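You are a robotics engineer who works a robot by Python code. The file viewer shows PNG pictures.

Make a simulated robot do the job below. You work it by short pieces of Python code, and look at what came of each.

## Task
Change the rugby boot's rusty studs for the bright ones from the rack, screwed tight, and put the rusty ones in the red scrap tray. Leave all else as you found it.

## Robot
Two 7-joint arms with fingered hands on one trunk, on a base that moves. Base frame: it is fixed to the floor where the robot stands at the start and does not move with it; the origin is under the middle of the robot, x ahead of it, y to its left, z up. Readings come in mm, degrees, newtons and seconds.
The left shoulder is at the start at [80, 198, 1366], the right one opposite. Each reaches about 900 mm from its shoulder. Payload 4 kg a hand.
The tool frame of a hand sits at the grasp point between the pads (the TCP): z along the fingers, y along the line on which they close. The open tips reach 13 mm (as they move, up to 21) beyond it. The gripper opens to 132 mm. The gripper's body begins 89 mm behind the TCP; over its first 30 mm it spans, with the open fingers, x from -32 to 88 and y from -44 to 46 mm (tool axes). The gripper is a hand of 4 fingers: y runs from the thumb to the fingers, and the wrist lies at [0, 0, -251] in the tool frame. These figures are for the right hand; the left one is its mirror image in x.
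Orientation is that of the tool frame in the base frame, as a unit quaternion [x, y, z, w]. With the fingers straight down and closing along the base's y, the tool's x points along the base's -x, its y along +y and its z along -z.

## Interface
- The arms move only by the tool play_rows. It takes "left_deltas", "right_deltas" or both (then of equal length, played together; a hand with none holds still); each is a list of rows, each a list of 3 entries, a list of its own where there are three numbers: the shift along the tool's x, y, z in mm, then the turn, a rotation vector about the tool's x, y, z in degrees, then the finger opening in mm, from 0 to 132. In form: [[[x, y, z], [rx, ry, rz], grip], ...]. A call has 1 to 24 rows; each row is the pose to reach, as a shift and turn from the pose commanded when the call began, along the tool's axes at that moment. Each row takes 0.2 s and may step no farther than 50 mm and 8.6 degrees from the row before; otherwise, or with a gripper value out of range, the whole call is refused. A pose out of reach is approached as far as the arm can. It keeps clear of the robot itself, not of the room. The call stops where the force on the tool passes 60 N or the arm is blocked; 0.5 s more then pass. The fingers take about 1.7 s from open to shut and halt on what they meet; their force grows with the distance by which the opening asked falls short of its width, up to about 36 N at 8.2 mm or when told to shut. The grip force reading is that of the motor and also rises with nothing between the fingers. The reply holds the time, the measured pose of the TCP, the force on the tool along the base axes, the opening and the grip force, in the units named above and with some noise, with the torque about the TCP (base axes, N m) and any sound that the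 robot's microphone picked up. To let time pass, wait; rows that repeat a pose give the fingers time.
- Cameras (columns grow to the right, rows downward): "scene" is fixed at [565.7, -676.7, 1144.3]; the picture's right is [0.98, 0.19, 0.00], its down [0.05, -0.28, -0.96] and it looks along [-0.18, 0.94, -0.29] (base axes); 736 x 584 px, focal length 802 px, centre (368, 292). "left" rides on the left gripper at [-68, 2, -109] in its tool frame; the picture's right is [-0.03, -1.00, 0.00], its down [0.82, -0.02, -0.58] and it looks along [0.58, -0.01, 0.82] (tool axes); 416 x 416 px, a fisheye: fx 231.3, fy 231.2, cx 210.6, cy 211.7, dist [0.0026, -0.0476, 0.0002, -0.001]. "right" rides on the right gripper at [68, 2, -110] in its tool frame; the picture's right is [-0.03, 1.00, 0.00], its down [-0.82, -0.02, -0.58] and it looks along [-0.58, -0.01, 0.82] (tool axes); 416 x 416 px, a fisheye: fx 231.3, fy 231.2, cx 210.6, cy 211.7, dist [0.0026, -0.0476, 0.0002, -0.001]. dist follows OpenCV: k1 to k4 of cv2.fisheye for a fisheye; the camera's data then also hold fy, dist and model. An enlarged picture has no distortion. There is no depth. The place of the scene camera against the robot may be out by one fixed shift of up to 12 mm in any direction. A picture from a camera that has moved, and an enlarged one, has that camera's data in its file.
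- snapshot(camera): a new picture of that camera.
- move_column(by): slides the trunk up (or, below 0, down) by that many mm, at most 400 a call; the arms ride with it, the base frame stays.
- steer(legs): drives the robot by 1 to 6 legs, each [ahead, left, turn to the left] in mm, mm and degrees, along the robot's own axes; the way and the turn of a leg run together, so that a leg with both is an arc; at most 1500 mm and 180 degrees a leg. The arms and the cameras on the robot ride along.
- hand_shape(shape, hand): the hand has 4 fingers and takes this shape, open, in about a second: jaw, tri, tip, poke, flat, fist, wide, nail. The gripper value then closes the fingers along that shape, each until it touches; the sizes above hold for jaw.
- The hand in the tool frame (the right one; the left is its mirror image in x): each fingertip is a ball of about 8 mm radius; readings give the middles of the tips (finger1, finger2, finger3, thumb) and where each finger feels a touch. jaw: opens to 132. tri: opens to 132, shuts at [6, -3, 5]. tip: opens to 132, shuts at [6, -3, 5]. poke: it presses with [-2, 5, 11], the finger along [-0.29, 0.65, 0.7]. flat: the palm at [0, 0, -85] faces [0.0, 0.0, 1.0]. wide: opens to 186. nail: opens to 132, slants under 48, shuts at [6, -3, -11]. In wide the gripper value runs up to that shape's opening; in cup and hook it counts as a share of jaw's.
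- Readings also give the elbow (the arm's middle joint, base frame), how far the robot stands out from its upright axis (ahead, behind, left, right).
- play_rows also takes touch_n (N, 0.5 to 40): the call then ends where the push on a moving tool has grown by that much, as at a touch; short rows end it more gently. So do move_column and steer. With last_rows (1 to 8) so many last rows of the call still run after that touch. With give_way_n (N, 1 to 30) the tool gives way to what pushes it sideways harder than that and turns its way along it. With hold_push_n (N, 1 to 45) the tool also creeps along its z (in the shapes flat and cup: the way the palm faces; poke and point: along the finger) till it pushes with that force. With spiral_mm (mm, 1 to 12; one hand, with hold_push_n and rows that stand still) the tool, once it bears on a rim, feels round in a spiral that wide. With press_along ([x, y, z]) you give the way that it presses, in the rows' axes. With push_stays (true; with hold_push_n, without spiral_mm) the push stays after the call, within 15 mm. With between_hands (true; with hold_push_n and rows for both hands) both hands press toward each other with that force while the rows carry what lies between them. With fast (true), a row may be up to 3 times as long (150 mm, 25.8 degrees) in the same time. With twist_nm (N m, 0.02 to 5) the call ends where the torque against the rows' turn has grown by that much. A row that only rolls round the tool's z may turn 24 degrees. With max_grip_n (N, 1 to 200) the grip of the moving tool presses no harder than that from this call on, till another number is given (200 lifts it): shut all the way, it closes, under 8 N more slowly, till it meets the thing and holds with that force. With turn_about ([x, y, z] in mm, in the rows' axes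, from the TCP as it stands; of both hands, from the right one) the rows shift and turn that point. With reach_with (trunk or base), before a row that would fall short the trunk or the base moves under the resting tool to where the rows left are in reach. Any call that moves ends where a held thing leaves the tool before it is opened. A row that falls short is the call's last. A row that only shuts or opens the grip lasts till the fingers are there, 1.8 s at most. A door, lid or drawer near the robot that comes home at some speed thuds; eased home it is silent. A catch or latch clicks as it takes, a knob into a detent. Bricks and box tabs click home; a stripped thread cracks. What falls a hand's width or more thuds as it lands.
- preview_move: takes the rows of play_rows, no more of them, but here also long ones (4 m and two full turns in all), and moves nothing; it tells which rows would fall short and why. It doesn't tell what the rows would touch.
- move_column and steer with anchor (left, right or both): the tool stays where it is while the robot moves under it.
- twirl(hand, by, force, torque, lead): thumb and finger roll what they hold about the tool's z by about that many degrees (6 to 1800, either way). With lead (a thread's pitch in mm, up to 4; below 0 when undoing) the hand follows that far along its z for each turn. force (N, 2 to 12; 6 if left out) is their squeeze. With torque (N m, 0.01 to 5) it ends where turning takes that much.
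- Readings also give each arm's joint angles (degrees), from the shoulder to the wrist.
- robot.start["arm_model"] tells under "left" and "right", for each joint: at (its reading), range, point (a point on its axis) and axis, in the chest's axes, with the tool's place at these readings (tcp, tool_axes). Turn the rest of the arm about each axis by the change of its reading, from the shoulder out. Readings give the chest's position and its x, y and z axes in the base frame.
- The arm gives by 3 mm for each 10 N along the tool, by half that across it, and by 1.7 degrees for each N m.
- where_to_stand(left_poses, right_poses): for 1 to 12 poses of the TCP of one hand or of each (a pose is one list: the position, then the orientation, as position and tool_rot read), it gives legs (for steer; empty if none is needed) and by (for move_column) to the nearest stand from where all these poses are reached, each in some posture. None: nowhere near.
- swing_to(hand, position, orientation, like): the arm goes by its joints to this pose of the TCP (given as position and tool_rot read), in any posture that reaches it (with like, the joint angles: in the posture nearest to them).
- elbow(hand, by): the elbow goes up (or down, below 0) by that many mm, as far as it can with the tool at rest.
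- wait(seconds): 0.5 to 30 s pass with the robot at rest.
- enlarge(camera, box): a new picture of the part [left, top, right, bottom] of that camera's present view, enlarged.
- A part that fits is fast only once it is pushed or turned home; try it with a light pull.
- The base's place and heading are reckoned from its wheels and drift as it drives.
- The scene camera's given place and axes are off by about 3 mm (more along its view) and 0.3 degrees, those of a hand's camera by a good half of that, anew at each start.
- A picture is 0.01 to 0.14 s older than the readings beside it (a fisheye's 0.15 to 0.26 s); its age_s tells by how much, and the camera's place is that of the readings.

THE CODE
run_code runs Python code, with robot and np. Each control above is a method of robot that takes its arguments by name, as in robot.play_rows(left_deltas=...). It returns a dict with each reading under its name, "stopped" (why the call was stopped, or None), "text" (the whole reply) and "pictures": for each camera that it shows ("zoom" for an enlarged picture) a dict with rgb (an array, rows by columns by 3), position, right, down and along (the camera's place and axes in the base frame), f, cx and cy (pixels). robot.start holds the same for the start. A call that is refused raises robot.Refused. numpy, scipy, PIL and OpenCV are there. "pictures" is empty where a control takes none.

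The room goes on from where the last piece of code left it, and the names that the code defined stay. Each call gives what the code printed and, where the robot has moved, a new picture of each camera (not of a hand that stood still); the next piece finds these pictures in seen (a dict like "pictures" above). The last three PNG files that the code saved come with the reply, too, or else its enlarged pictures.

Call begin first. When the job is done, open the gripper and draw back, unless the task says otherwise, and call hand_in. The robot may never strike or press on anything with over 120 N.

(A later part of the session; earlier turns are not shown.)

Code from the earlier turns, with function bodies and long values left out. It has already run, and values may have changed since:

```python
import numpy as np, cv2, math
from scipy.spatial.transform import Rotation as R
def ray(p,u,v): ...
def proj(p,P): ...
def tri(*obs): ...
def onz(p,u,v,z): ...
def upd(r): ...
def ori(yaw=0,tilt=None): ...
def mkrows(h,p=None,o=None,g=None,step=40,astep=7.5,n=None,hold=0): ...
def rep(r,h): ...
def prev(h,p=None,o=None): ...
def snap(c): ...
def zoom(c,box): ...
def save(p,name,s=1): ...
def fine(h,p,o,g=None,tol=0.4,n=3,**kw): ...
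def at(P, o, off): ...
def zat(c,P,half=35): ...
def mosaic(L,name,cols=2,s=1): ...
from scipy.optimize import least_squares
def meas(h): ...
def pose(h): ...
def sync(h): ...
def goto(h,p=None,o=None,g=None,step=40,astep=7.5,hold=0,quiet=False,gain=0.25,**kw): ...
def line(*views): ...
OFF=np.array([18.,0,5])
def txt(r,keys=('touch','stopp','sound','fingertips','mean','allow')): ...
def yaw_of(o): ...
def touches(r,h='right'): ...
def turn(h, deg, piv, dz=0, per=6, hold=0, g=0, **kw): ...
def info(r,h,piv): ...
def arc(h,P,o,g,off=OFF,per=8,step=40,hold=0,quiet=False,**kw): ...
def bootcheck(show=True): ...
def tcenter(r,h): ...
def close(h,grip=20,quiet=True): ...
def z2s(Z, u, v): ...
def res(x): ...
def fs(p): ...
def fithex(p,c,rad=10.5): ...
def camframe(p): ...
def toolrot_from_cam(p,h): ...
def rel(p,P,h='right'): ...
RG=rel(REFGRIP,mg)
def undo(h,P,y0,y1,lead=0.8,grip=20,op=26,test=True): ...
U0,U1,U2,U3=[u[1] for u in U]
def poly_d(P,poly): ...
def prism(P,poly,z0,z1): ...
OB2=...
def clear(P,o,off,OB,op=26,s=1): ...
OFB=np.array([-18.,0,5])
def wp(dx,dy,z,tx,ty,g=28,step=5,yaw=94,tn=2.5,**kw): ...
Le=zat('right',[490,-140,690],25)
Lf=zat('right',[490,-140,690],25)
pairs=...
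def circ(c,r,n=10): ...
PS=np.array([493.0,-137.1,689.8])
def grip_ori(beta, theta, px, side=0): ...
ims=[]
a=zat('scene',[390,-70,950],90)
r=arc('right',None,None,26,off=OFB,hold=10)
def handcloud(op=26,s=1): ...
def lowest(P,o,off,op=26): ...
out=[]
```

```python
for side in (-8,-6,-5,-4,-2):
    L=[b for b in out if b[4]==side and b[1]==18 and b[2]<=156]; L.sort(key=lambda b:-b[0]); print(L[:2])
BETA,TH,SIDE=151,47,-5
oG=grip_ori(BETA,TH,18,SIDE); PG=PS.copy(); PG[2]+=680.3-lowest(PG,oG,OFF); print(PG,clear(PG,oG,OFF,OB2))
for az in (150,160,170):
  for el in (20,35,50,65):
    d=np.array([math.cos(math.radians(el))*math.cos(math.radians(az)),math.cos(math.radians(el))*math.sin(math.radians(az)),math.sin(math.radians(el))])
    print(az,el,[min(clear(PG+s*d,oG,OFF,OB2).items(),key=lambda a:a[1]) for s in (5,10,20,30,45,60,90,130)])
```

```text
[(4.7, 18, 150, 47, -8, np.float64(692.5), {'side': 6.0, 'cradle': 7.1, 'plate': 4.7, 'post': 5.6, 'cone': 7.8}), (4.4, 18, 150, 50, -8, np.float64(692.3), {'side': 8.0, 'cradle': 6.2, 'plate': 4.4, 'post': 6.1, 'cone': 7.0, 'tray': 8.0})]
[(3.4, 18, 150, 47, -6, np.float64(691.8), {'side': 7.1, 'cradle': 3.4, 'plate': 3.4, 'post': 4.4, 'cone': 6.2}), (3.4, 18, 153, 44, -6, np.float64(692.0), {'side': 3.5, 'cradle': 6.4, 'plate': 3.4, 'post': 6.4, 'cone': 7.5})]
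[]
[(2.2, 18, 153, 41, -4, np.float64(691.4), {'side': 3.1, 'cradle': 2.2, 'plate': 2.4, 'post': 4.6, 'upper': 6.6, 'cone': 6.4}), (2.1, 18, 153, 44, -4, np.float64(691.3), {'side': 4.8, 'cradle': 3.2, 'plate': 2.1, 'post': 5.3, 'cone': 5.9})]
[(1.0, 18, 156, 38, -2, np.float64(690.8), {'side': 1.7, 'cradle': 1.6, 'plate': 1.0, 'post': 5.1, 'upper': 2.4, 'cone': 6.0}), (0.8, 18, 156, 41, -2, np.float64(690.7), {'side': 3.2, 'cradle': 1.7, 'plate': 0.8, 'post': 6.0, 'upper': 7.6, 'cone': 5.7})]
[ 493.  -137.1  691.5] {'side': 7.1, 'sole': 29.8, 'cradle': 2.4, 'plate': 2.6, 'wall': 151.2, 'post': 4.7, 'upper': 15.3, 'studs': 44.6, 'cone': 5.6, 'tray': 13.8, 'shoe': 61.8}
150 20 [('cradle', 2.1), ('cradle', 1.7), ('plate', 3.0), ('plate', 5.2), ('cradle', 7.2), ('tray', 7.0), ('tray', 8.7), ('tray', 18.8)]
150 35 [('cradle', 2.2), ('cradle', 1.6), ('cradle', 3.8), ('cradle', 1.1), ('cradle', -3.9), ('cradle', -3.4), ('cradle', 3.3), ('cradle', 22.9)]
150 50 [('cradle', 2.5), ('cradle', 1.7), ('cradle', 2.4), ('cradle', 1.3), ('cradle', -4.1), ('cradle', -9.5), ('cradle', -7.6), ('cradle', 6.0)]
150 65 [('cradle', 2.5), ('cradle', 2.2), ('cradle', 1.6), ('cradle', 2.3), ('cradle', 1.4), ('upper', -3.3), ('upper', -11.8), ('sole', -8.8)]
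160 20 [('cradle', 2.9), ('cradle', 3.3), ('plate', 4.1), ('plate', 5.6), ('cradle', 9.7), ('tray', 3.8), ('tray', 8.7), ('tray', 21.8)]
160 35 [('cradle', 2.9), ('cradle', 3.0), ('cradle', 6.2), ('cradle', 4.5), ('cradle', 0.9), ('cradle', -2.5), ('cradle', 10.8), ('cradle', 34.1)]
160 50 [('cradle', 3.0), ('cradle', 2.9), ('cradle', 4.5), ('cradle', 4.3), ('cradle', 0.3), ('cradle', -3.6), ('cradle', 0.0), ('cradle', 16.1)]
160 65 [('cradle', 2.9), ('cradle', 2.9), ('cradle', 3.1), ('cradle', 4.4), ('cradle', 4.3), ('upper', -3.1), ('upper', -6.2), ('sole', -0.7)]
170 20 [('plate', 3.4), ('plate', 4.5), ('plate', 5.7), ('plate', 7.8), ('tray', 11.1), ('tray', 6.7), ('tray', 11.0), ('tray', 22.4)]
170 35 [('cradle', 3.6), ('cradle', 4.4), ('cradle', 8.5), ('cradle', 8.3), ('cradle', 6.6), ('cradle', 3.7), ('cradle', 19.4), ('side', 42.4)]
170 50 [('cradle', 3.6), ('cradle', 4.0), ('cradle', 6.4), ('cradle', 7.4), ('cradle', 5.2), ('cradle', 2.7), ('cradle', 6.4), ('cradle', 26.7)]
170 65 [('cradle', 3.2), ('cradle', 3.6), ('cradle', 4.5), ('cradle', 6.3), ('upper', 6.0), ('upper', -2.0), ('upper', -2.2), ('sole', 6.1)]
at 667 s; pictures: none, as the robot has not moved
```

```python
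BETA,TH,SIDE=152,46,-5
oG=grip_ori(BETA,TH,18,SIDE); PG=PS.copy(); PG[2]+=680.3-lowest(PG,oG,OFF)
def dvec(az,el): return np.array([math.cos(math.radians(el))*math.cos(math.radians(az)),math.cos(math.radians(el))*math.sin(math.radians(az)),math.sin(math.radians(el))])
r=arc('right',[390,-100,890],ori(-28),28,touch_n=6)
P1=PG+130*dvec(175,33); print(P1)
prev('right',at(P1,oG,OFF),oG)
r=arc('right',[385,-115,830],oG,28,per=4,touch_n=6); print(r['right_joint angles'],r['right_elbow'])
r=arc('right',P1,oG,28,step=8,touch_n=4); print(r['right_joint angles'],r['right_elbow'])
prev('right',at(PG,oG,OFF),oG)
Lg=zat('right',PS,30); save(Lg,'a.png',1.6)
```

```text
yaw -28.0 piv [390.5 -99.4 888.9] F [-0.9 -0.5  0.4] Tz 0.004 w 25.7 ff 0.0 None  
[ 384.4 -127.6  762.3]
every row is in reach
right fingertips at the last pose, as now bent (base frame): [[395.0, -109.0, 764.0], [416.0, -123.0, 790.0], [395.0, -161.0, 786.0], [375.0, -147.0, 760.0]]
yaw -32.9 piv [ 384.6 -114.4  829. ] F [ 0.6 -0.7  0.3] Tz 0.018 w 25.7 ff 0.0 None  
[-45.7, -26.8, 6.4, 119.1, 107.5, 97.2, 136.2] [12.2, -269.7, 1010.1]
yaw -32.9 piv [ 384.1 -129.5  761.3] F [-0.5  0.1  0.1] Tz 0.008 w 25.7 ff 0.1 None  
[-42.9, -24.7, 0.7, 109.9, 111.7, 82.9, 148.9] [2.7, -270.8, 1007.5]
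every row is in reach
right fingertips at the last pose, as now bent (base frame): [[504.0, -118.0, 694.0], [525.0, -132.0, 720.0], [504.0, -171.0, 716.0], [484.0, -156.0, 689.0]]
at 677 s; pictures: scene, right, a.png
```

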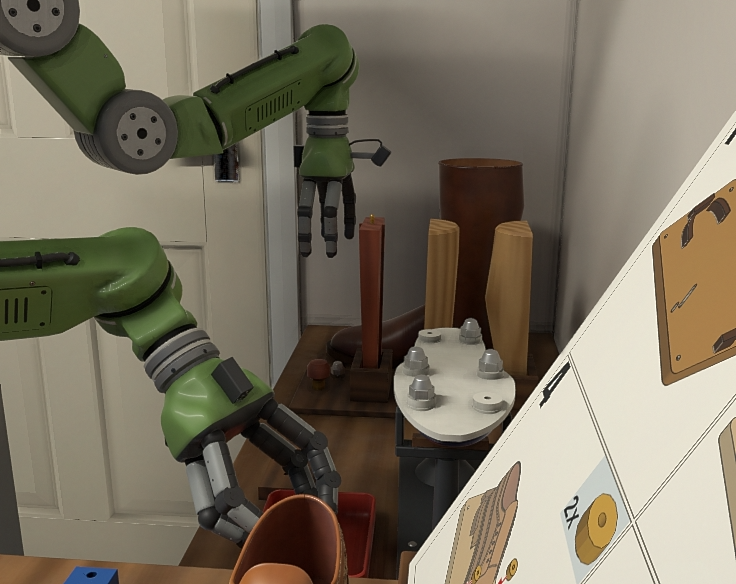

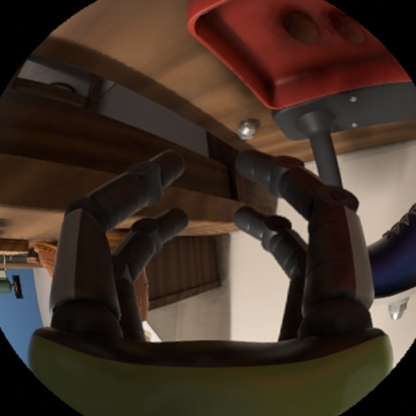

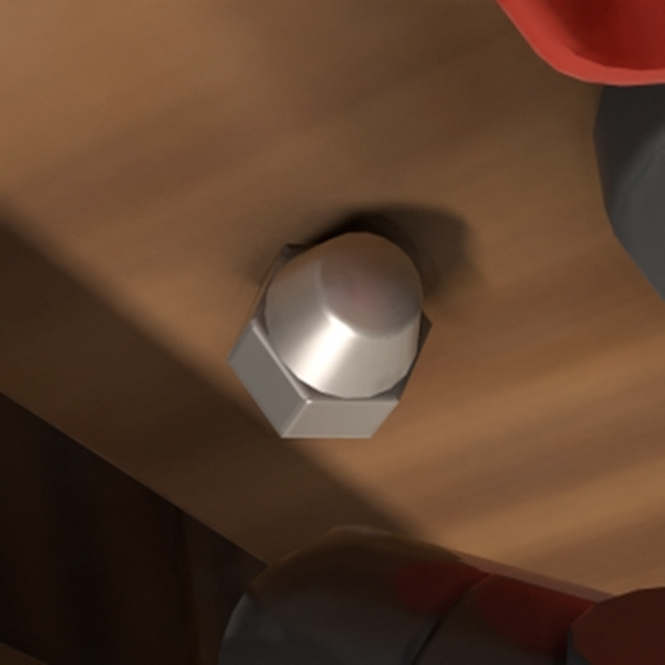

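```python
k=1/1.6
g_=[(282,438),(308,400),(398,401),(372,438)]
Q=[]
for (a,b),c in zip(pairs[:4],g_):
    X,e=tri((Le,a[0]*k,a[1]*k),(Lf,(b[0]-665.6)*k,b[1]*k),(Lg,c[0]*k,c[1]*k)); Q.append(X); print(X,e)
print(np.mean(Q,0), np.mean([onz(Lg,c[0]*k,c[1]*k,698.2) for c in g_],0))
def ap(s,az,el,step=3,g=28,tn=2):
    P=PG+s*dvec(az,el); print('model',min(clear(P,oG,OFF,OB2,op=g).items(),key=lambda a:a[1]),end=' ')
    return arc('right',P,oG,g,step=step,touch_n=tn)
arc('right',None,None,34,hold=2,quiet=True); arc('right',None,None,28,hold=3,quiet=True)
r=ap(90,175,32,step=4)
if not r['stopped']: r=ap(60,176,29)
Lh=zat('right',PS,40)
if not r['stopped']: r=ap(35,170,30)
Li=zat('right',PS,50); mosaic([Lh,Li],'a.png',s=1.6)
```

```text
[ 493.5 -142.9  695.7] [1.2 0.8 1. ]
[ 488.  -137.8  695.3] [1.2 0.7 1. ]
[ 494.6 -130.   695.5] [1.3 0.6 1. ]
[ 500.5 -135.   695.7] [1.2 0.6 1.1]
[ 494.1 -136.4  695.6] [ 490.5 -134.6  698.2]
model ('side', 20.9) yaw -32.8 piv [ 416.8 -130.3  739.1] F [ 0.9 -1.1  0.1] Tz -0.023 w 25.8 ff 0.0 None  
model ('cradle', 11.4) yaw -33.4 piv [ 440.8 -133.8  721.7] F [ 0.3  0.1 -0.2] Tz 0.002 w 25.8 ff 0.0 None  
model ('cradle', 9.4) yaw -33.5 piv [ 462.2 -132.5  710.2] F [-0.6 -0.3 -0.2] Tz 0.005 w 25.8 ff 0.0 None
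at 686 s; pictures: scene, right, a.png
```

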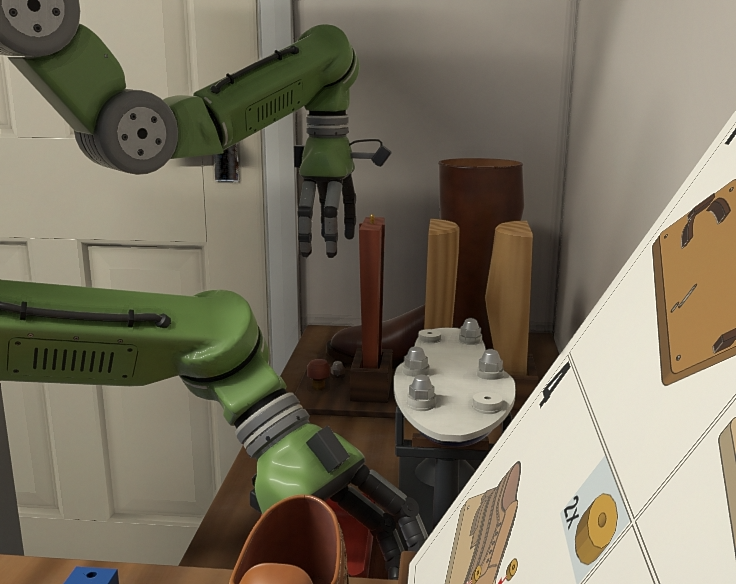

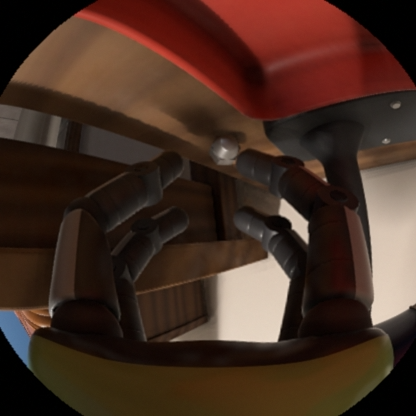

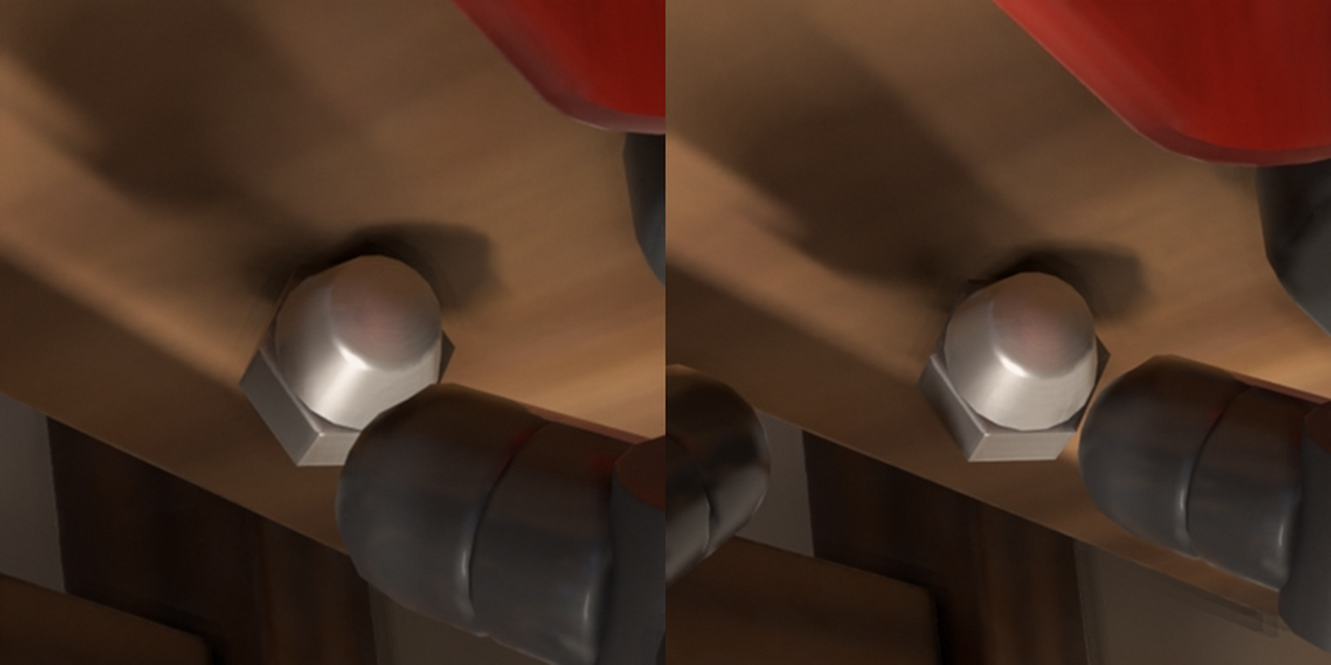

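```python
def studpts(idx):  # (corner index, level) level 0 = dome side of hexagon, 1 = stem side
    return np.array([[10.5*math.cos(math.radians(60*i)),10.5*math.sin(math.radians(60*i)),-7.4*l] for i,l in idx])
def pnp(views,X0,R0,prior=0.0):
    def f(x):
        Rr=R.from_rotvec(x[3:])*R0; out=[]
        for p,idx,uv in views:
            for M,q in zip(studpts(idx),uv): out+=list((proj(p,x[:3]+Rr.apply(M))-q))
        return np.array(out+list(prior*x[3:]))
    s=least_squares(f,np.r_[X0,0,0,0]); Rr=R.from_rotvec(s.x[3:])*R0
    a=Rr.apply([0,0,1]); print('hex top centre',s.x[:3],'axis',np.round(a,3).tolist(),'az %.1f tilt %.1f'%(math.degrees(math.atan2(a[1],a[0])),math.degrees(math.acos(a[2]))),'rms',np.sqrt((s.fun**2).mean()).round(2))
    return s.x[:3],Rr
a_=dvec(138,0); x_=dvec(228,0); R0=R.from_matrix(np.array([x_,np.cross(a_,x_),a_]).T); print(R0.apply([0,1,0]))
uv=(np.array([(932,356),(987,432),(1079,428),(1110,355),(971,281),(918,383),(970,461),(1055,459)])-[665.6,0])/1.6
Xs,Rs=pnp([(Li,[(0,0),(1,0),(2,0),(3,0),(5,0),(0,1),(1,1),(2,1)],uv)],PS,R0)
print('hex mid',Xs+Rs.apply([0,0,-3.7]))
d=rel(Li,Xs+Rs.apply([0,0,-3.7]))-(RG+[0,0,2.5]); pc,oc=pose('right'); print('tool shift',d,'target by commanded',pc+oc.apply(OFF+d), 'PG',PG)
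```

```text
[-0. -0.  1.]
hex top centre [ 493.8 -133.9  689.3] axis [-0.734, 0.679, -0.031] az 137.2 tilt 91.8 rms 0.85
hex mid [ 496.5 -136.4  689.4]
tool shift [-4.2 10.3 36.6] target by commanded [ 494.6 -135.   687.8] PG [ 493.  -137.1  691.5]
at 686 s; pictures: none, as the robot has not moved
```

```python
PG[:2]=[494.0,-135.8]
arc('right',None,None,35,hold=3,quiet=True); arc('right',None,None,29,hold=4)
r=ap(22,158,30,step=1.5,g=29)
Lj=zoom('right',[150,105,270,225])
if not r['stopped']: r=ap(10,152,32,step=1.2,g=29)
Lk=zoom('right',[150,105,270,225]); mosaic([Lj,Lk],'a.png',s=1.6)
```

```text
yaw -33.5 piv [ 462.7 -132.1  709.8] F [0.1 0.1 0.1] Tz 0.001 w 28.4 ff 0.0 None  
model ('post', 5.5) yaw -33.3 piv [ 476.6 -130.3  702. ] F [ 1.  -0.1  0.1] Tz -0.015 w 28.4 ff 0.0 None  
model ('cradle', 1.2) yaw -33.3 piv [ 485.8 -132.1  696.8] F [ 0.1 -0.2  0.7] Tz 0.029 w 28.4 ff 0.0 None
at 694 s; pictures: scene, right, a.png
```

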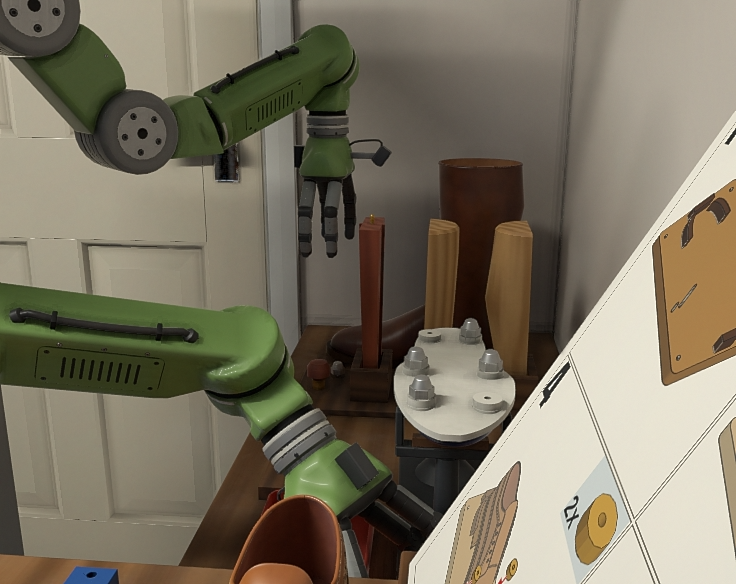

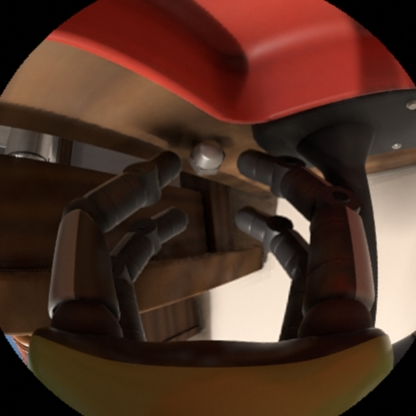

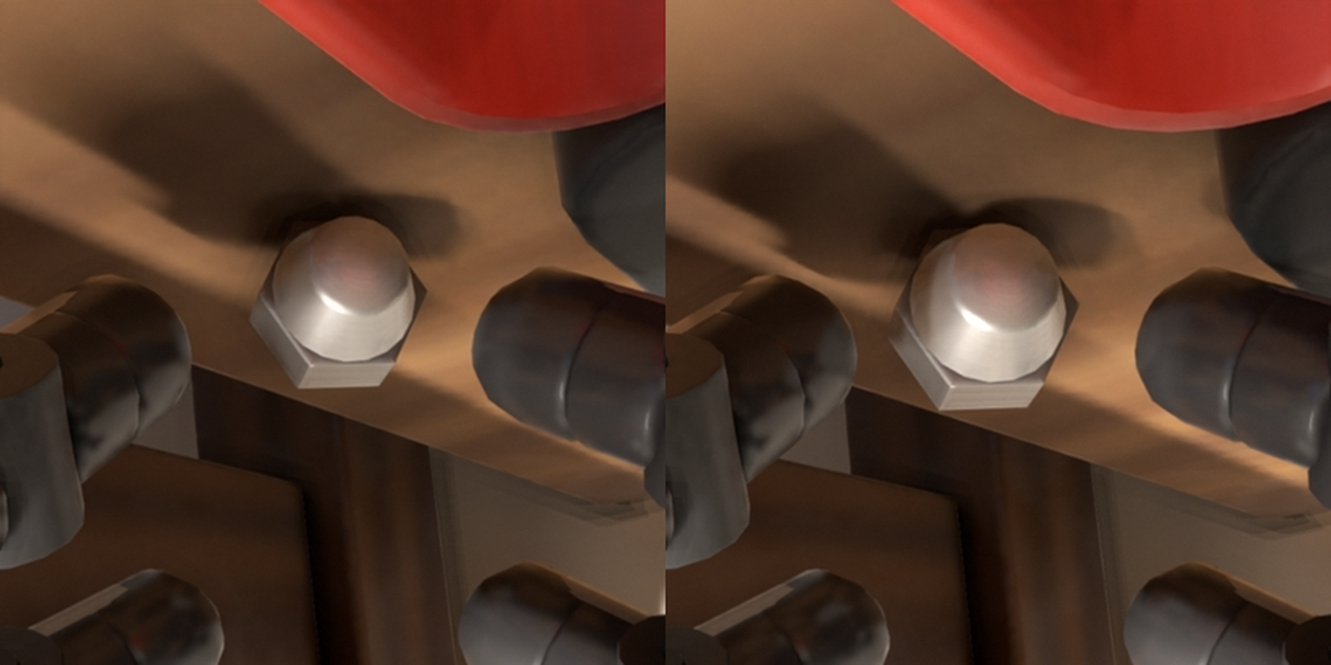

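```python
uv=(np.array([(901,311),(954,381),(1044,378),(1079,305),(935,230),(889,335),(941,410),(1027,407)])-[665.6,0])/1.6
IDX8=[(0,0),(1,0),(2,0),(3,0),(5,0),(0,1),(1,1),(2,1)]
Xs,Rs=pnp([(Lk,IDX8,uv)],PS,R0)
d=rel(Lk,Xs+Rs.apply([0,0,-3.7]))-(RG+[0,0,2.5]); pc,oc=pose('right'); T_=pc+oc.apply(OFF+d); print('tool shift',d,'target by commanded',T_, 'PG',PG)
PG[:2]=0.5*(PG[:2]+T_[:2])
r=arc('right',PG+[0,0,1],oG,29,step=0.8,touch_n=1.8)
if not r['stopped']: r=arc('right',PG+[0,0,-4],oG,29,step=0.5,touch_n=1.5)
Ll=zoom('right',[150,105,270,225]); save(Ll,'a.png',2)
```

```text
hex top centre [ 493.2 -134.6  687.2] axis [-0.725, 0.687, -0.051] az 136.5 tilt 92.9 rms 1.02
tool shift [-0.3 -1.7 13.2] target by commanded [ 494.6 -137.2  687.8] PG [ 494.  -135.8  691.5]
yaw -33.5 piv [ 493.4 -134.9  693.4] F [ 0.  -0.3  1.4] Tz -0.002 w 28.7 ff 0.0 [[24.9, 31.9, 0.8], None, None, None]  
yaw -33.5 piv [ 493.6 -135.4  693.3] F [ 0.3 -0.5 -0.1] Tz 0.018 w 28.8 ff 0.0 [[26.1, 33.0, 1.2], None, None, None] stopped in row 4 (right hand): the force on the tool changed by as much as was asked; the commanded pose now lies on the row's line, as far along as the tool got
at 698 s; pictures: scene, right, a.png
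```

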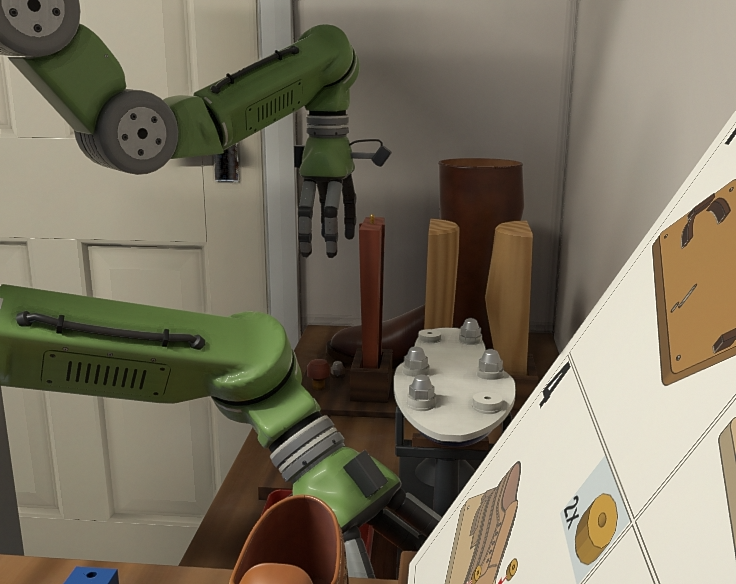

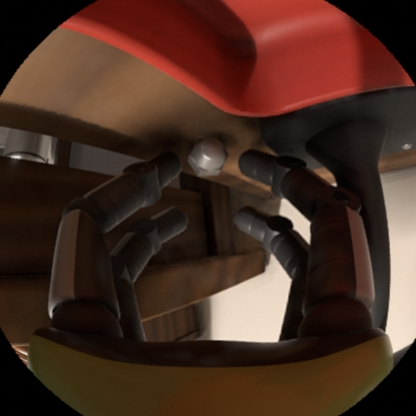

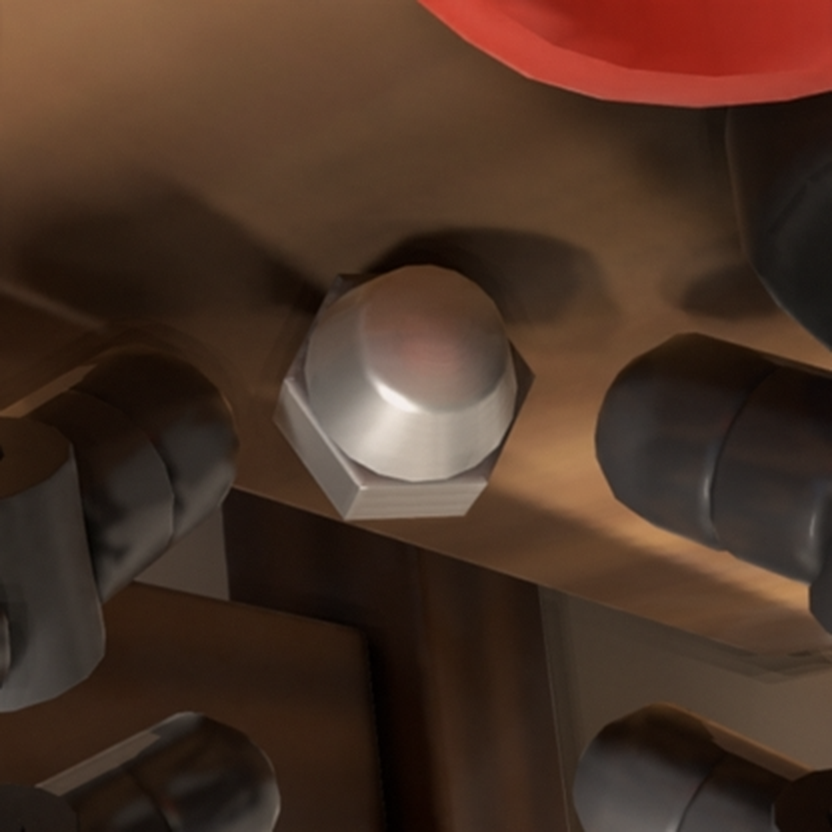

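```python
def fitrel(p,uv,idx=IDX8,X0=PS,Rr=R0,lev=-3.7):
    Xs,Rs=pnp([(p,idx,uv)],X0,Rr)
    d=rel(p,Xs+Rs.apply([0,0,lev]))-(RG+[0,0,2.5]); pc,oc=pose('right'); print('tool shift',d,'in base axes',oc.apply(d)); return Xs,Rs,d
uv=np.array([(286,379),(360,487),(488,481),(535,376),(338,275),(275,416),(345,520),(465,515)])/2
fitrel(Ll,uv)
pc,oc=pose('right'); P=pc+oc.apply(OFF)
P2=P+oG.apply([0,-1.0,0])+1.5*dvec(332,0)
r=arc('right',P2,oG,24.5,hold=3)
r=arc('right',P2+[0,0,-5],oG,24.5,step=0.5,touch_n=1.5)
Ll=zoom('right',[150,105,270,225]); save(Ll,'a.png',2)
```

```text
hex top centre [ 490.2 -134.   689.4] axis [-0.747, 0.664, -0.023] az 138.4 tilt 91.3 rms 0.48
tool shift [ 4.9 -0.7  1. ] in base axes [-2.5  0.9 -4.3]
yaw -33.3 piv [ 496.8 -137.1  693. ] F [-0.2 -0.  -0. ] Tz -0.021 w 23.8 ff 0.1 None  
yaw -33.3 piv [ 496.1 -137.   693. ] F [-0.6  0.6  0.3] Tz 0.031 w 24.6 ff 0.2 [None, None, None, [22.7, -22.5, 14.4]] stopped in row 5 (right hand): the force on the tool changed by as much as was asked; the commanded pose now lies on the row's line, as far along as the tool got
at 701 s; pictures: scene, right, a.png
```

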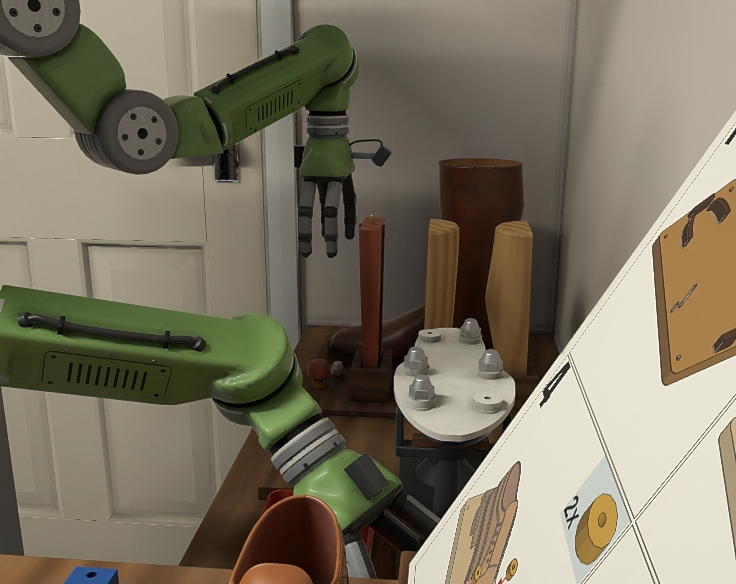

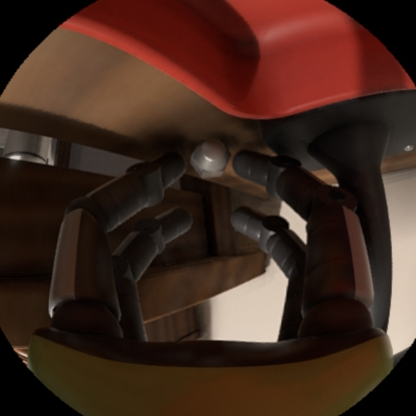

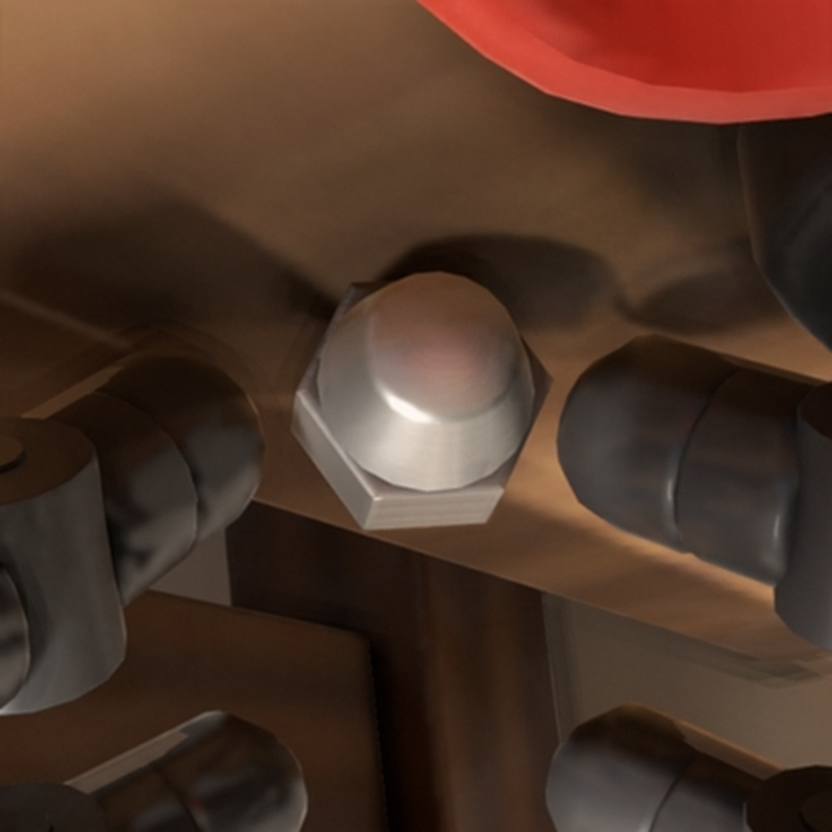

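```python
uv=np.array([(299,388),(378,498),(505,489),(553,381),(352,282),(291,424),(364,530),(486,523)])/2
Xs,Rs,d=fitrel(Ll,uv)
pc,oc=pose('right'); P=pc+oc.apply(OFF); db=oc.apply(d); print(P,db)
back=np.dot(db,dvec(152,0)); print('back',back)
P3=P+dvec(152,0)*(back-0.5)+[0,0,0.5]
r=arc('right',P3,oG,24.5,step=1,touch_n=2)
oG2=grip_ori(153,45,18,-2)
r=arc('right',P3+[0,0,-1.2],oG2,24.5,per=0.5,touch_n=1.8)
Ll=zoom('right',[150,105,270,225]); save(Ll,'a.png',2)
```

```text
hex top centre [ 491.4 -133.4  688.9] axis [-0.769, 0.639, -0.016] az 140.3 tilt 90.9 rms 0.65
tool shift [ 5.   0.7 -0.9] in base axes [-3.2  2.8 -2.9]
[ 496.1 -137.   693. ] [-3.2  2.8 -2.9]
back 4.136323516087205
yaw -32.9 piv [ 492.7 -135.5  691.3] F [ 0.  -0.1  2.6] Tz 0.059 w 24.5 ff 0.0 [[25.1, 32.5, 0.0], None, None, None] stopped in row 4 (right hand): the force on the tool changed by as much as was asked; the commanded pose now lies on the row's line, as far along as the tool got 
yaw -31.8 piv [ 494.5 -135.9  694.4] F [-0.5 -0.4  2.4] Tz 0.004 w 24.6 ff 0.1 [[25.0, 30.8, 0.3], None, None, None] stopped in row 4 (right hand): the force on the tool changed by as much as was asked; the commanded pose now lies on the row's line, as far along as the tool got
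at 704 s; pictures: scene, a.png
```

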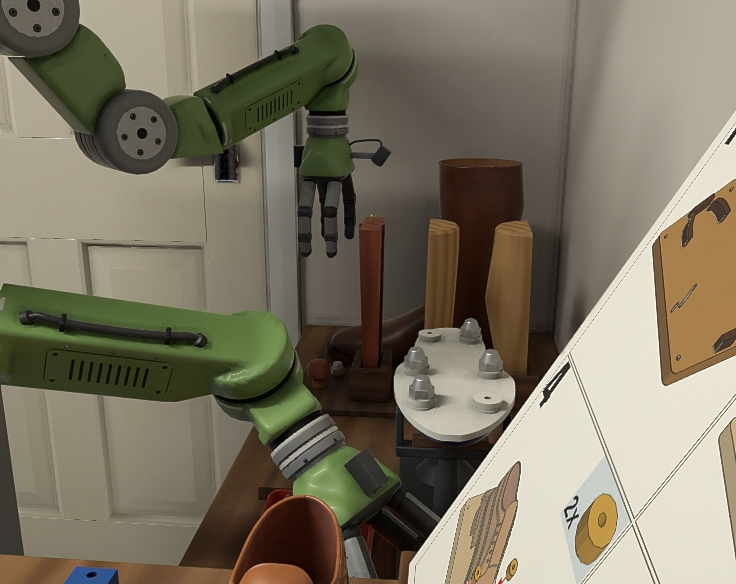

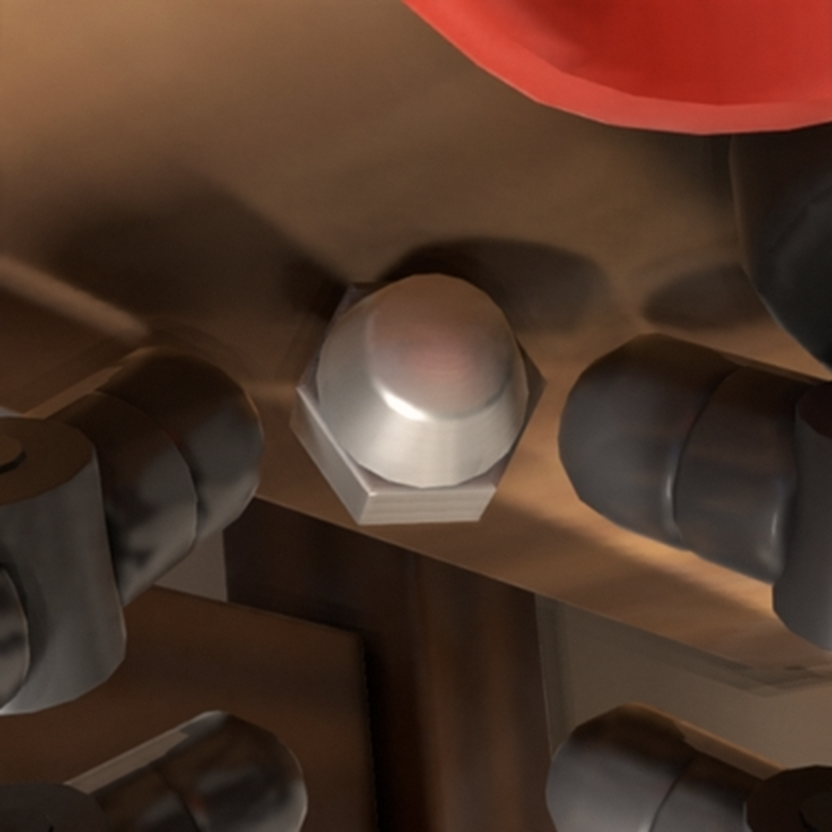

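```python
for i in range(5):
    r=arc('right',None,None,0,hold=2,max_grip_n=5)
    if r['right_finger_force']>4: break
Lm=zoom('right',[150,105,270,225]); save(Lm,'a.png',2)
```

```text
yaw -30.9 piv [ 493.2 -136.3  693.3] F [ 0.1 -0.4  1.2] Tz -0.002 w 12.5 ff 3.1 [[21.4, 9.9, 6.0], None, None, [19.8, -11.0, 6.8]]  
yaw -30.8 piv [ 493.2 -136.2  693.5] F [-0.1  0.   0.7] Tz -0.000 w 12.5 ff 3.0 [[20.9, 10.3, 6.7], None, None, [20.6, -11.2, 7.9]]  
yaw -30.9 piv [ 493.2 -136.4  693.5] F [-0.   0.1  0.6] Tz -0.009 w 11.8 ff 3.7 [[20.5, 9.6, 5.9], None, None, [20.0, -11.5, 7.6]]  
yaw -30.9 piv [ 493.2 -136.4  693.6] F [0.1 0.1 1. ] Tz -0.019 w 11.1 ff 5.2 [[21.3, 9.8, 6.5], None, None, [19.8, -10.8, 7.6]]
at 708 s; pictures: scene, right, a.png
```

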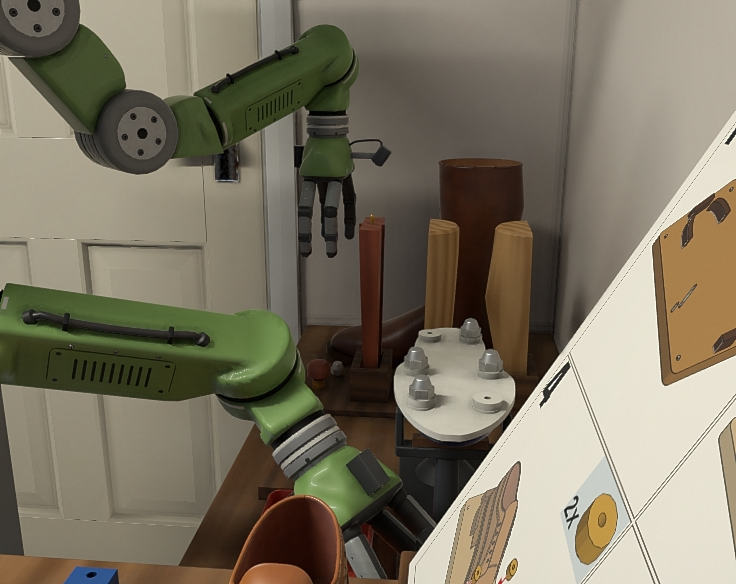

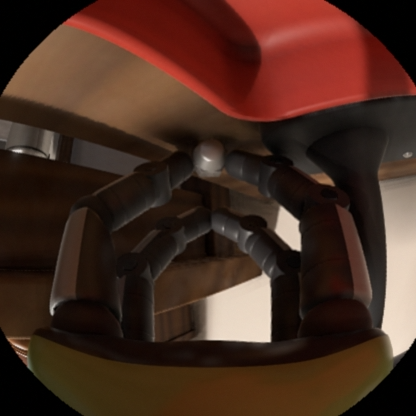

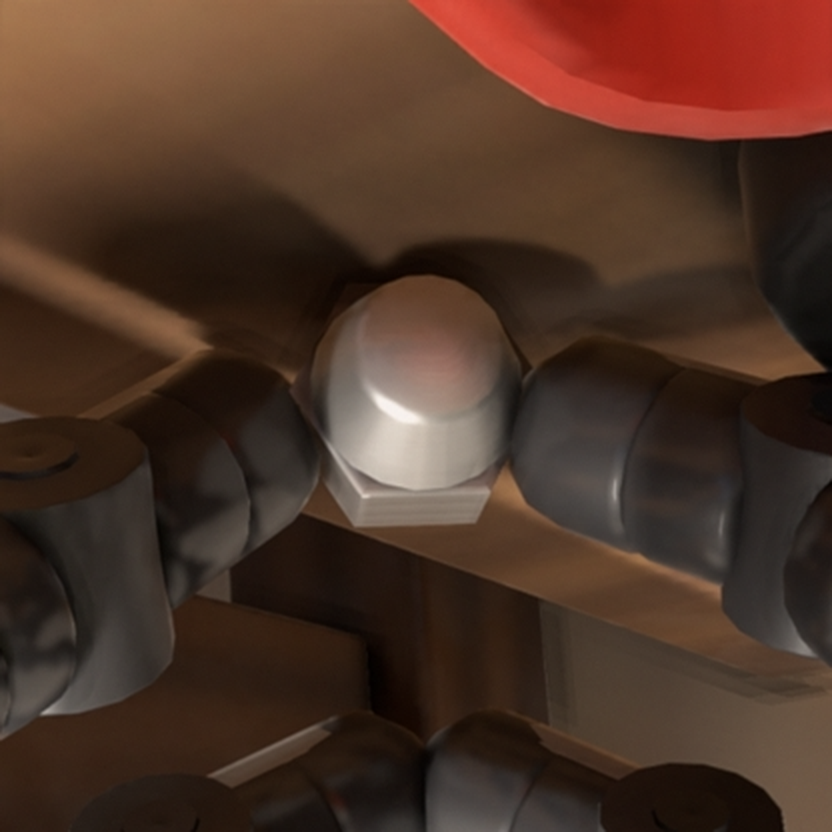

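```python
r=arc('right',None,None,0,hold=3,max_grip_n=8)
pc,oc=pose('right'); P=pc+oc.apply(OFF)
r=arc('right',P+[-3,0,4],oc,0,step=0.8,touch_n=3,hold=3)
Ln=zoom('right',[150,105,270,225]); mosaic([Lm,Ln],'a.png',s=1.6)
```

```text
yaw -30.9 piv [ 493.2 -136.3  693.7] F [-0.  -0.1  1.6] Tz -0.011 w 10.1 ff 8.1 [[21.4, 9.1, 5.8], None, None, [20.3, -10.2, 6.3]]  
yaw -30.9 piv [ 491.1 -136.4  695.9] F [-0.3  0.1 -0.4] Tz -0.000 w 9.7 ff 8.0 [[21.0, 7.5, 6.1], None, None, [19.5, -10.3, 6.9]]
at 711 s; pictures: scene, right, a.png
```

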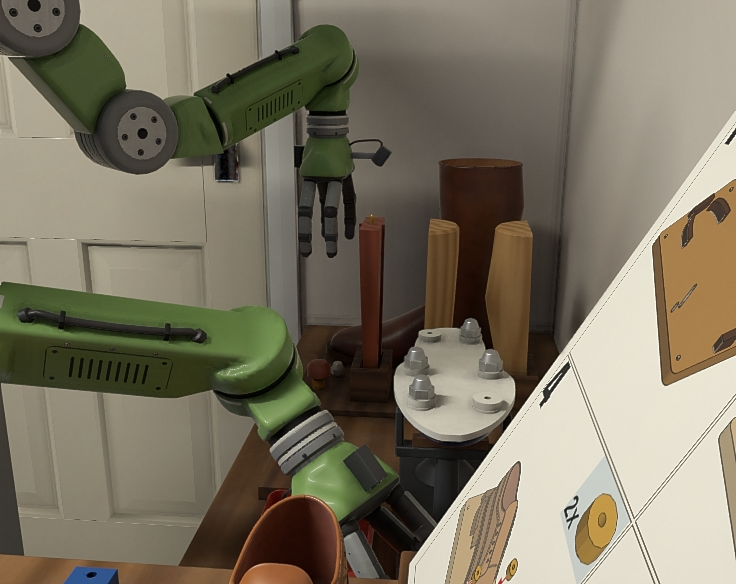

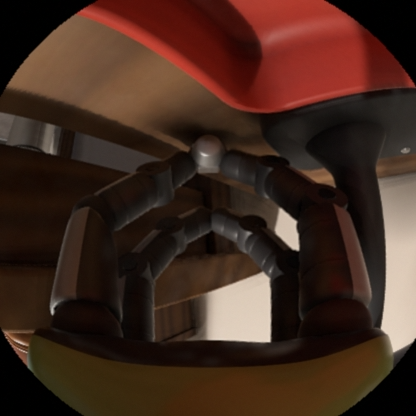

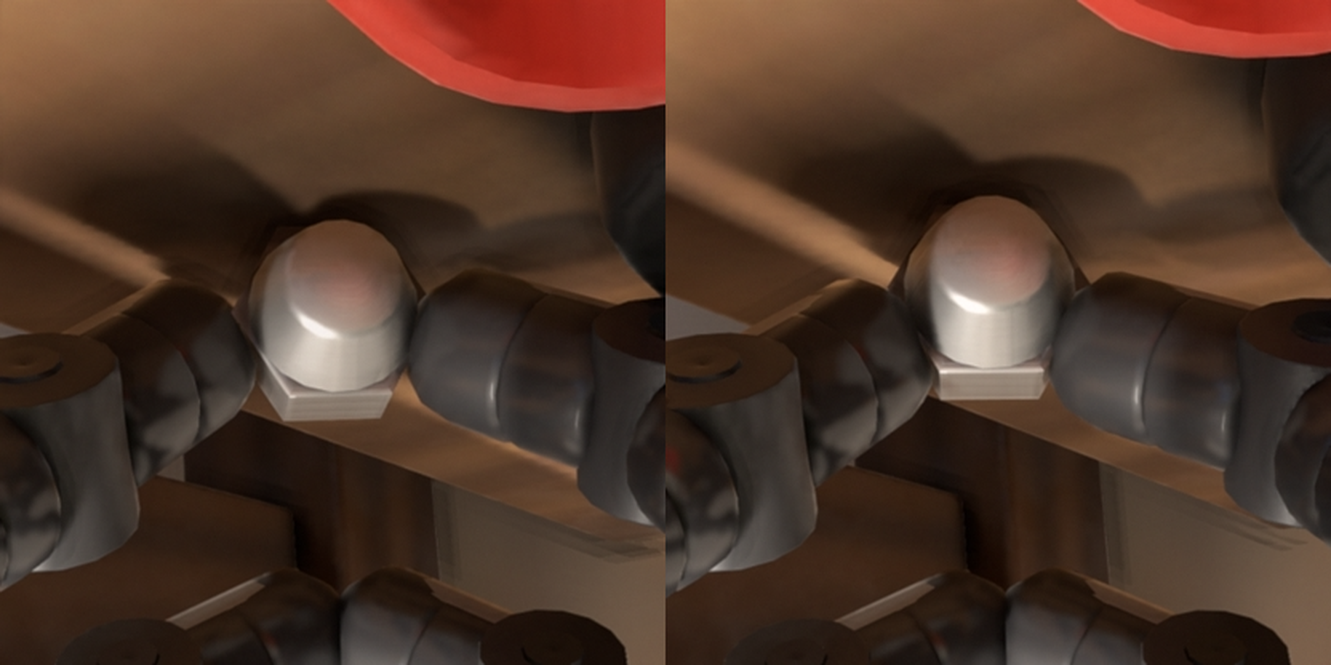

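```python
OB2['plate']=(OB2['plate'][0],680,691)
for x,y in ((491,-136),(480,-138),(470,-140),(460,-142),(450,-143),(440,-143),(430,-143),(415,-143)):
    best=[]
    for beta in (150,160,170):
      for th in (40,46,52):
        o=grip_ori(beta,th,18,0); P=np.array([x,y,690.]); P[2]+=680.3-lowest(P,o,OFF)
        c=clear(P,o,OFF,OB2,op=27); best.append((min(c.values()),beta,th,{a:b for a,b in c.items() if b<8}))
    best.sort(key=lambda b:-b[0]); print(x,y,best[0], [b for b in best if b[1]==150 and b[2]==46][0][3])
```

```text
491 -136 (-3.3, 150, 52, {'cradle': -1.3, 'plate': -3.3, 'post': -0.3, 'cone': 0.1, 'tray': 0.7}) {'cradle': -8.0, 'plate': -2.5, 'post': 2.0, 'cone': 1.7}
480 -138 (-0.9, 150, 40, {'side': 7.3, 'cradle': -0.3, 'plate': -0.9, 'post': 7.8}) {'cradle': -0.1, 'plate': -2.0, 'post': 6.0}
470 -140 (0.8, 170, 52, {'side': 2.3, 'plate': 0.8, 'tray': 0.8}) {'plate': -1.6}
460 -142 (3.5, 160, 46, {'side': 3.5, 'plate': 4.6, 'tray': 3.6}) {'plate': 2.0}
450 -143 (5.1, 150, 40, {'side': 5.2, 'tray': 5.1}) {'plate': 7.7, 'tray': 2.0}
440 -143 (-0.7, 150, 40, {'side': 6.1, 'tray': -0.7}) {'tray': -3.4}
430 -143 (-2.1, 150, 40, {'side': 7.0, 'tray': -2.1}) {'tray': -3.4}
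415 -143 (-3.6, 150, 40, {'tray': -3.6}) {'tray': -4.9}
at 711 s; pictures: none, as the robot has not moved
```

```python
pc,oc=pose('right'); P=pc+oc.apply(OFF); print(P)
r=arc('right',P+[0,0,-3.5],oc,0,step=0.5,touch_n=2,hold=2)
pc,oc=pose('right'); P=pc+oc.apply(OFF); print(P)
ims=[zoom('right',[150,105,270,225])]
for x,y in ((483,-138.5),(474,-140.5)):
    r=arc('right',[x,y,P[2]],oc,0,step=1,touch_n=4,hold=2)
    ims.append(zoom('right',[150,105,270,225]))
    if r['stopped']: break
mosaic(ims,'a.png',cols=3,s=1.2)
```

```text
[ 491.5 -135.9  698.4]
yaw -30.9 piv [ 490.  -136.5  696.2] F [-0.1  0.2 -0.3] Tz 0.011 w 10.3 ff 8.7 [[20.6, 7.8, 5.7], None, None, [19.8, -8.3, 5.4]] stopped in row 6 (right hand): the force on the tool changed by as much as was asked; the commanded pose now lies on the row's line, as far along as the tool got 
[ 490.  -136.5  696.2]
yaw -30.8 piv [ 483.2 -137.7  696.3] F [0.4 0.8 2.5] Tz -0.062 w 10.2 ff 7.9 [[20.6, 7.9, 5.9], None, None, [20.5, -7.8, 6.1]]  
yaw -30.8 piv [ 474.5 -141.4  695.6] F [1.1 0.2 1.9] Tz -0.003 w 10.3 ff 7.9 [[21.5, 8.5, 5.8], None, None, [20.8, -8.3, 6.1]]
at 717 s; pictures: scene, right, a.png
```

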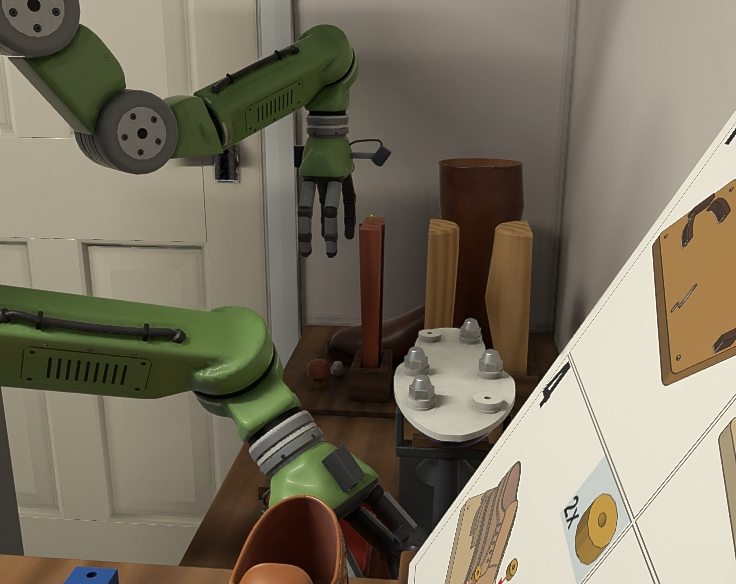

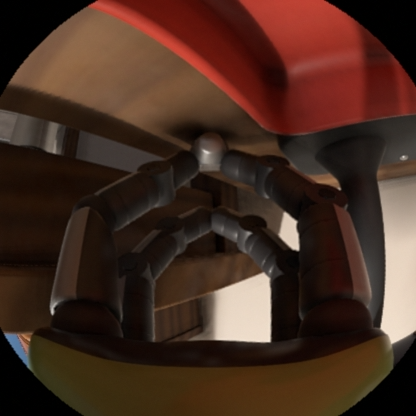

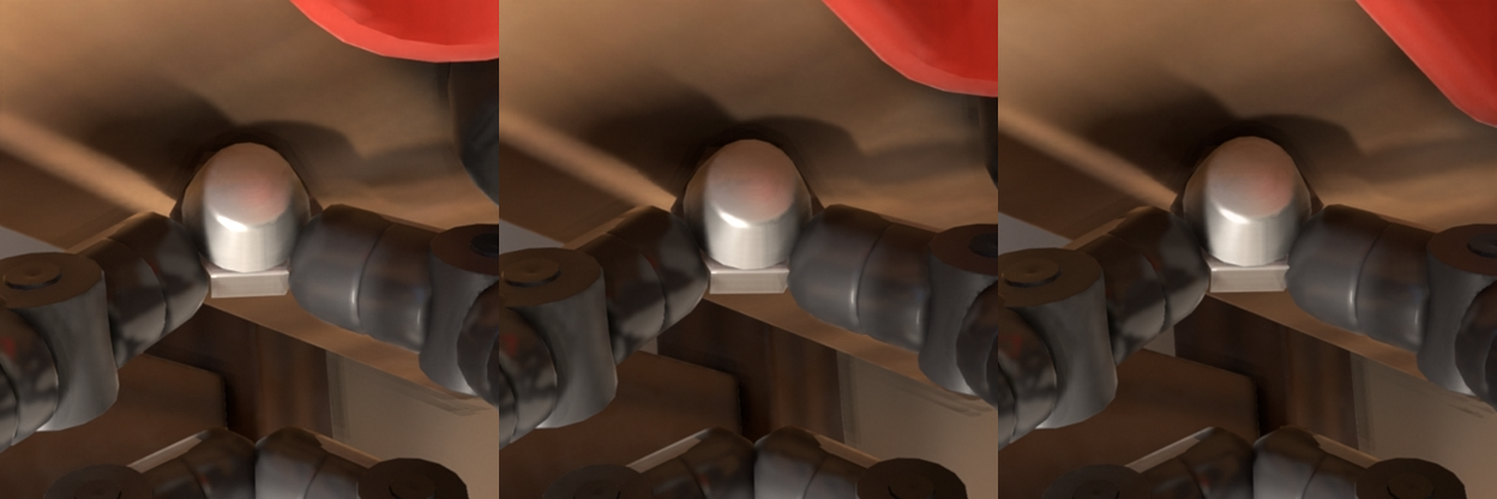

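```python
print(clear(np.array([457,-143,696.]),oc,OFF,OB2,op=16))
ims=[]
for x,y in ((466,-142),(457,-143)):
    r=arc('right',[x,y,P[2]-0.3],oc,0,step=1,touch_n=4,hold=2)
    if r['stopped']: break
ims.append(zoom('right',[150,105,270,225]))
r=arc('right',None,None,27,hold=4)
Lo=zoom('right',[150,105,270,225]); ims.append(Lo)
mosaic(ims,'a.png',s=1.6); save(Lo,'b.png',2)
```

```text
{'side': 6.3, 'sole': 50.3, 'cradle': 26.1, 'plate': 14.1, 'wall': 189.2, 'post': 30.0, 'upper': 39.9, 'studs': 62.6, 'cone': 36.1, 'tray': 10.2, 'shoe': 53.1}
yaw -30.9 piv [ 467.  -141.8  696.8] F [1.3 0.5 3.6] Tz 0.000 w 8.8 ff 8.2 [[20.1, 7.9, 5.9], None, None, [18.7, -8.0, 7.1]]  
yaw -30.8 piv [ 456.7 -142.7  697. ] F [1.4 0.6 3.9] Tz 0.022 w 7.6 ff 5.0 [[19.8, 7.7, 7.8], None, None, [20.5, -7.1, 6.9]]  
yaw -30.8 piv [ 456.3 -142.3  696.9] F [0.  0.1 0.6] Tz -0.009 w 25.9 ff 0.1 None
at 725 s; pictures: scene, right, a.png, b.png
```

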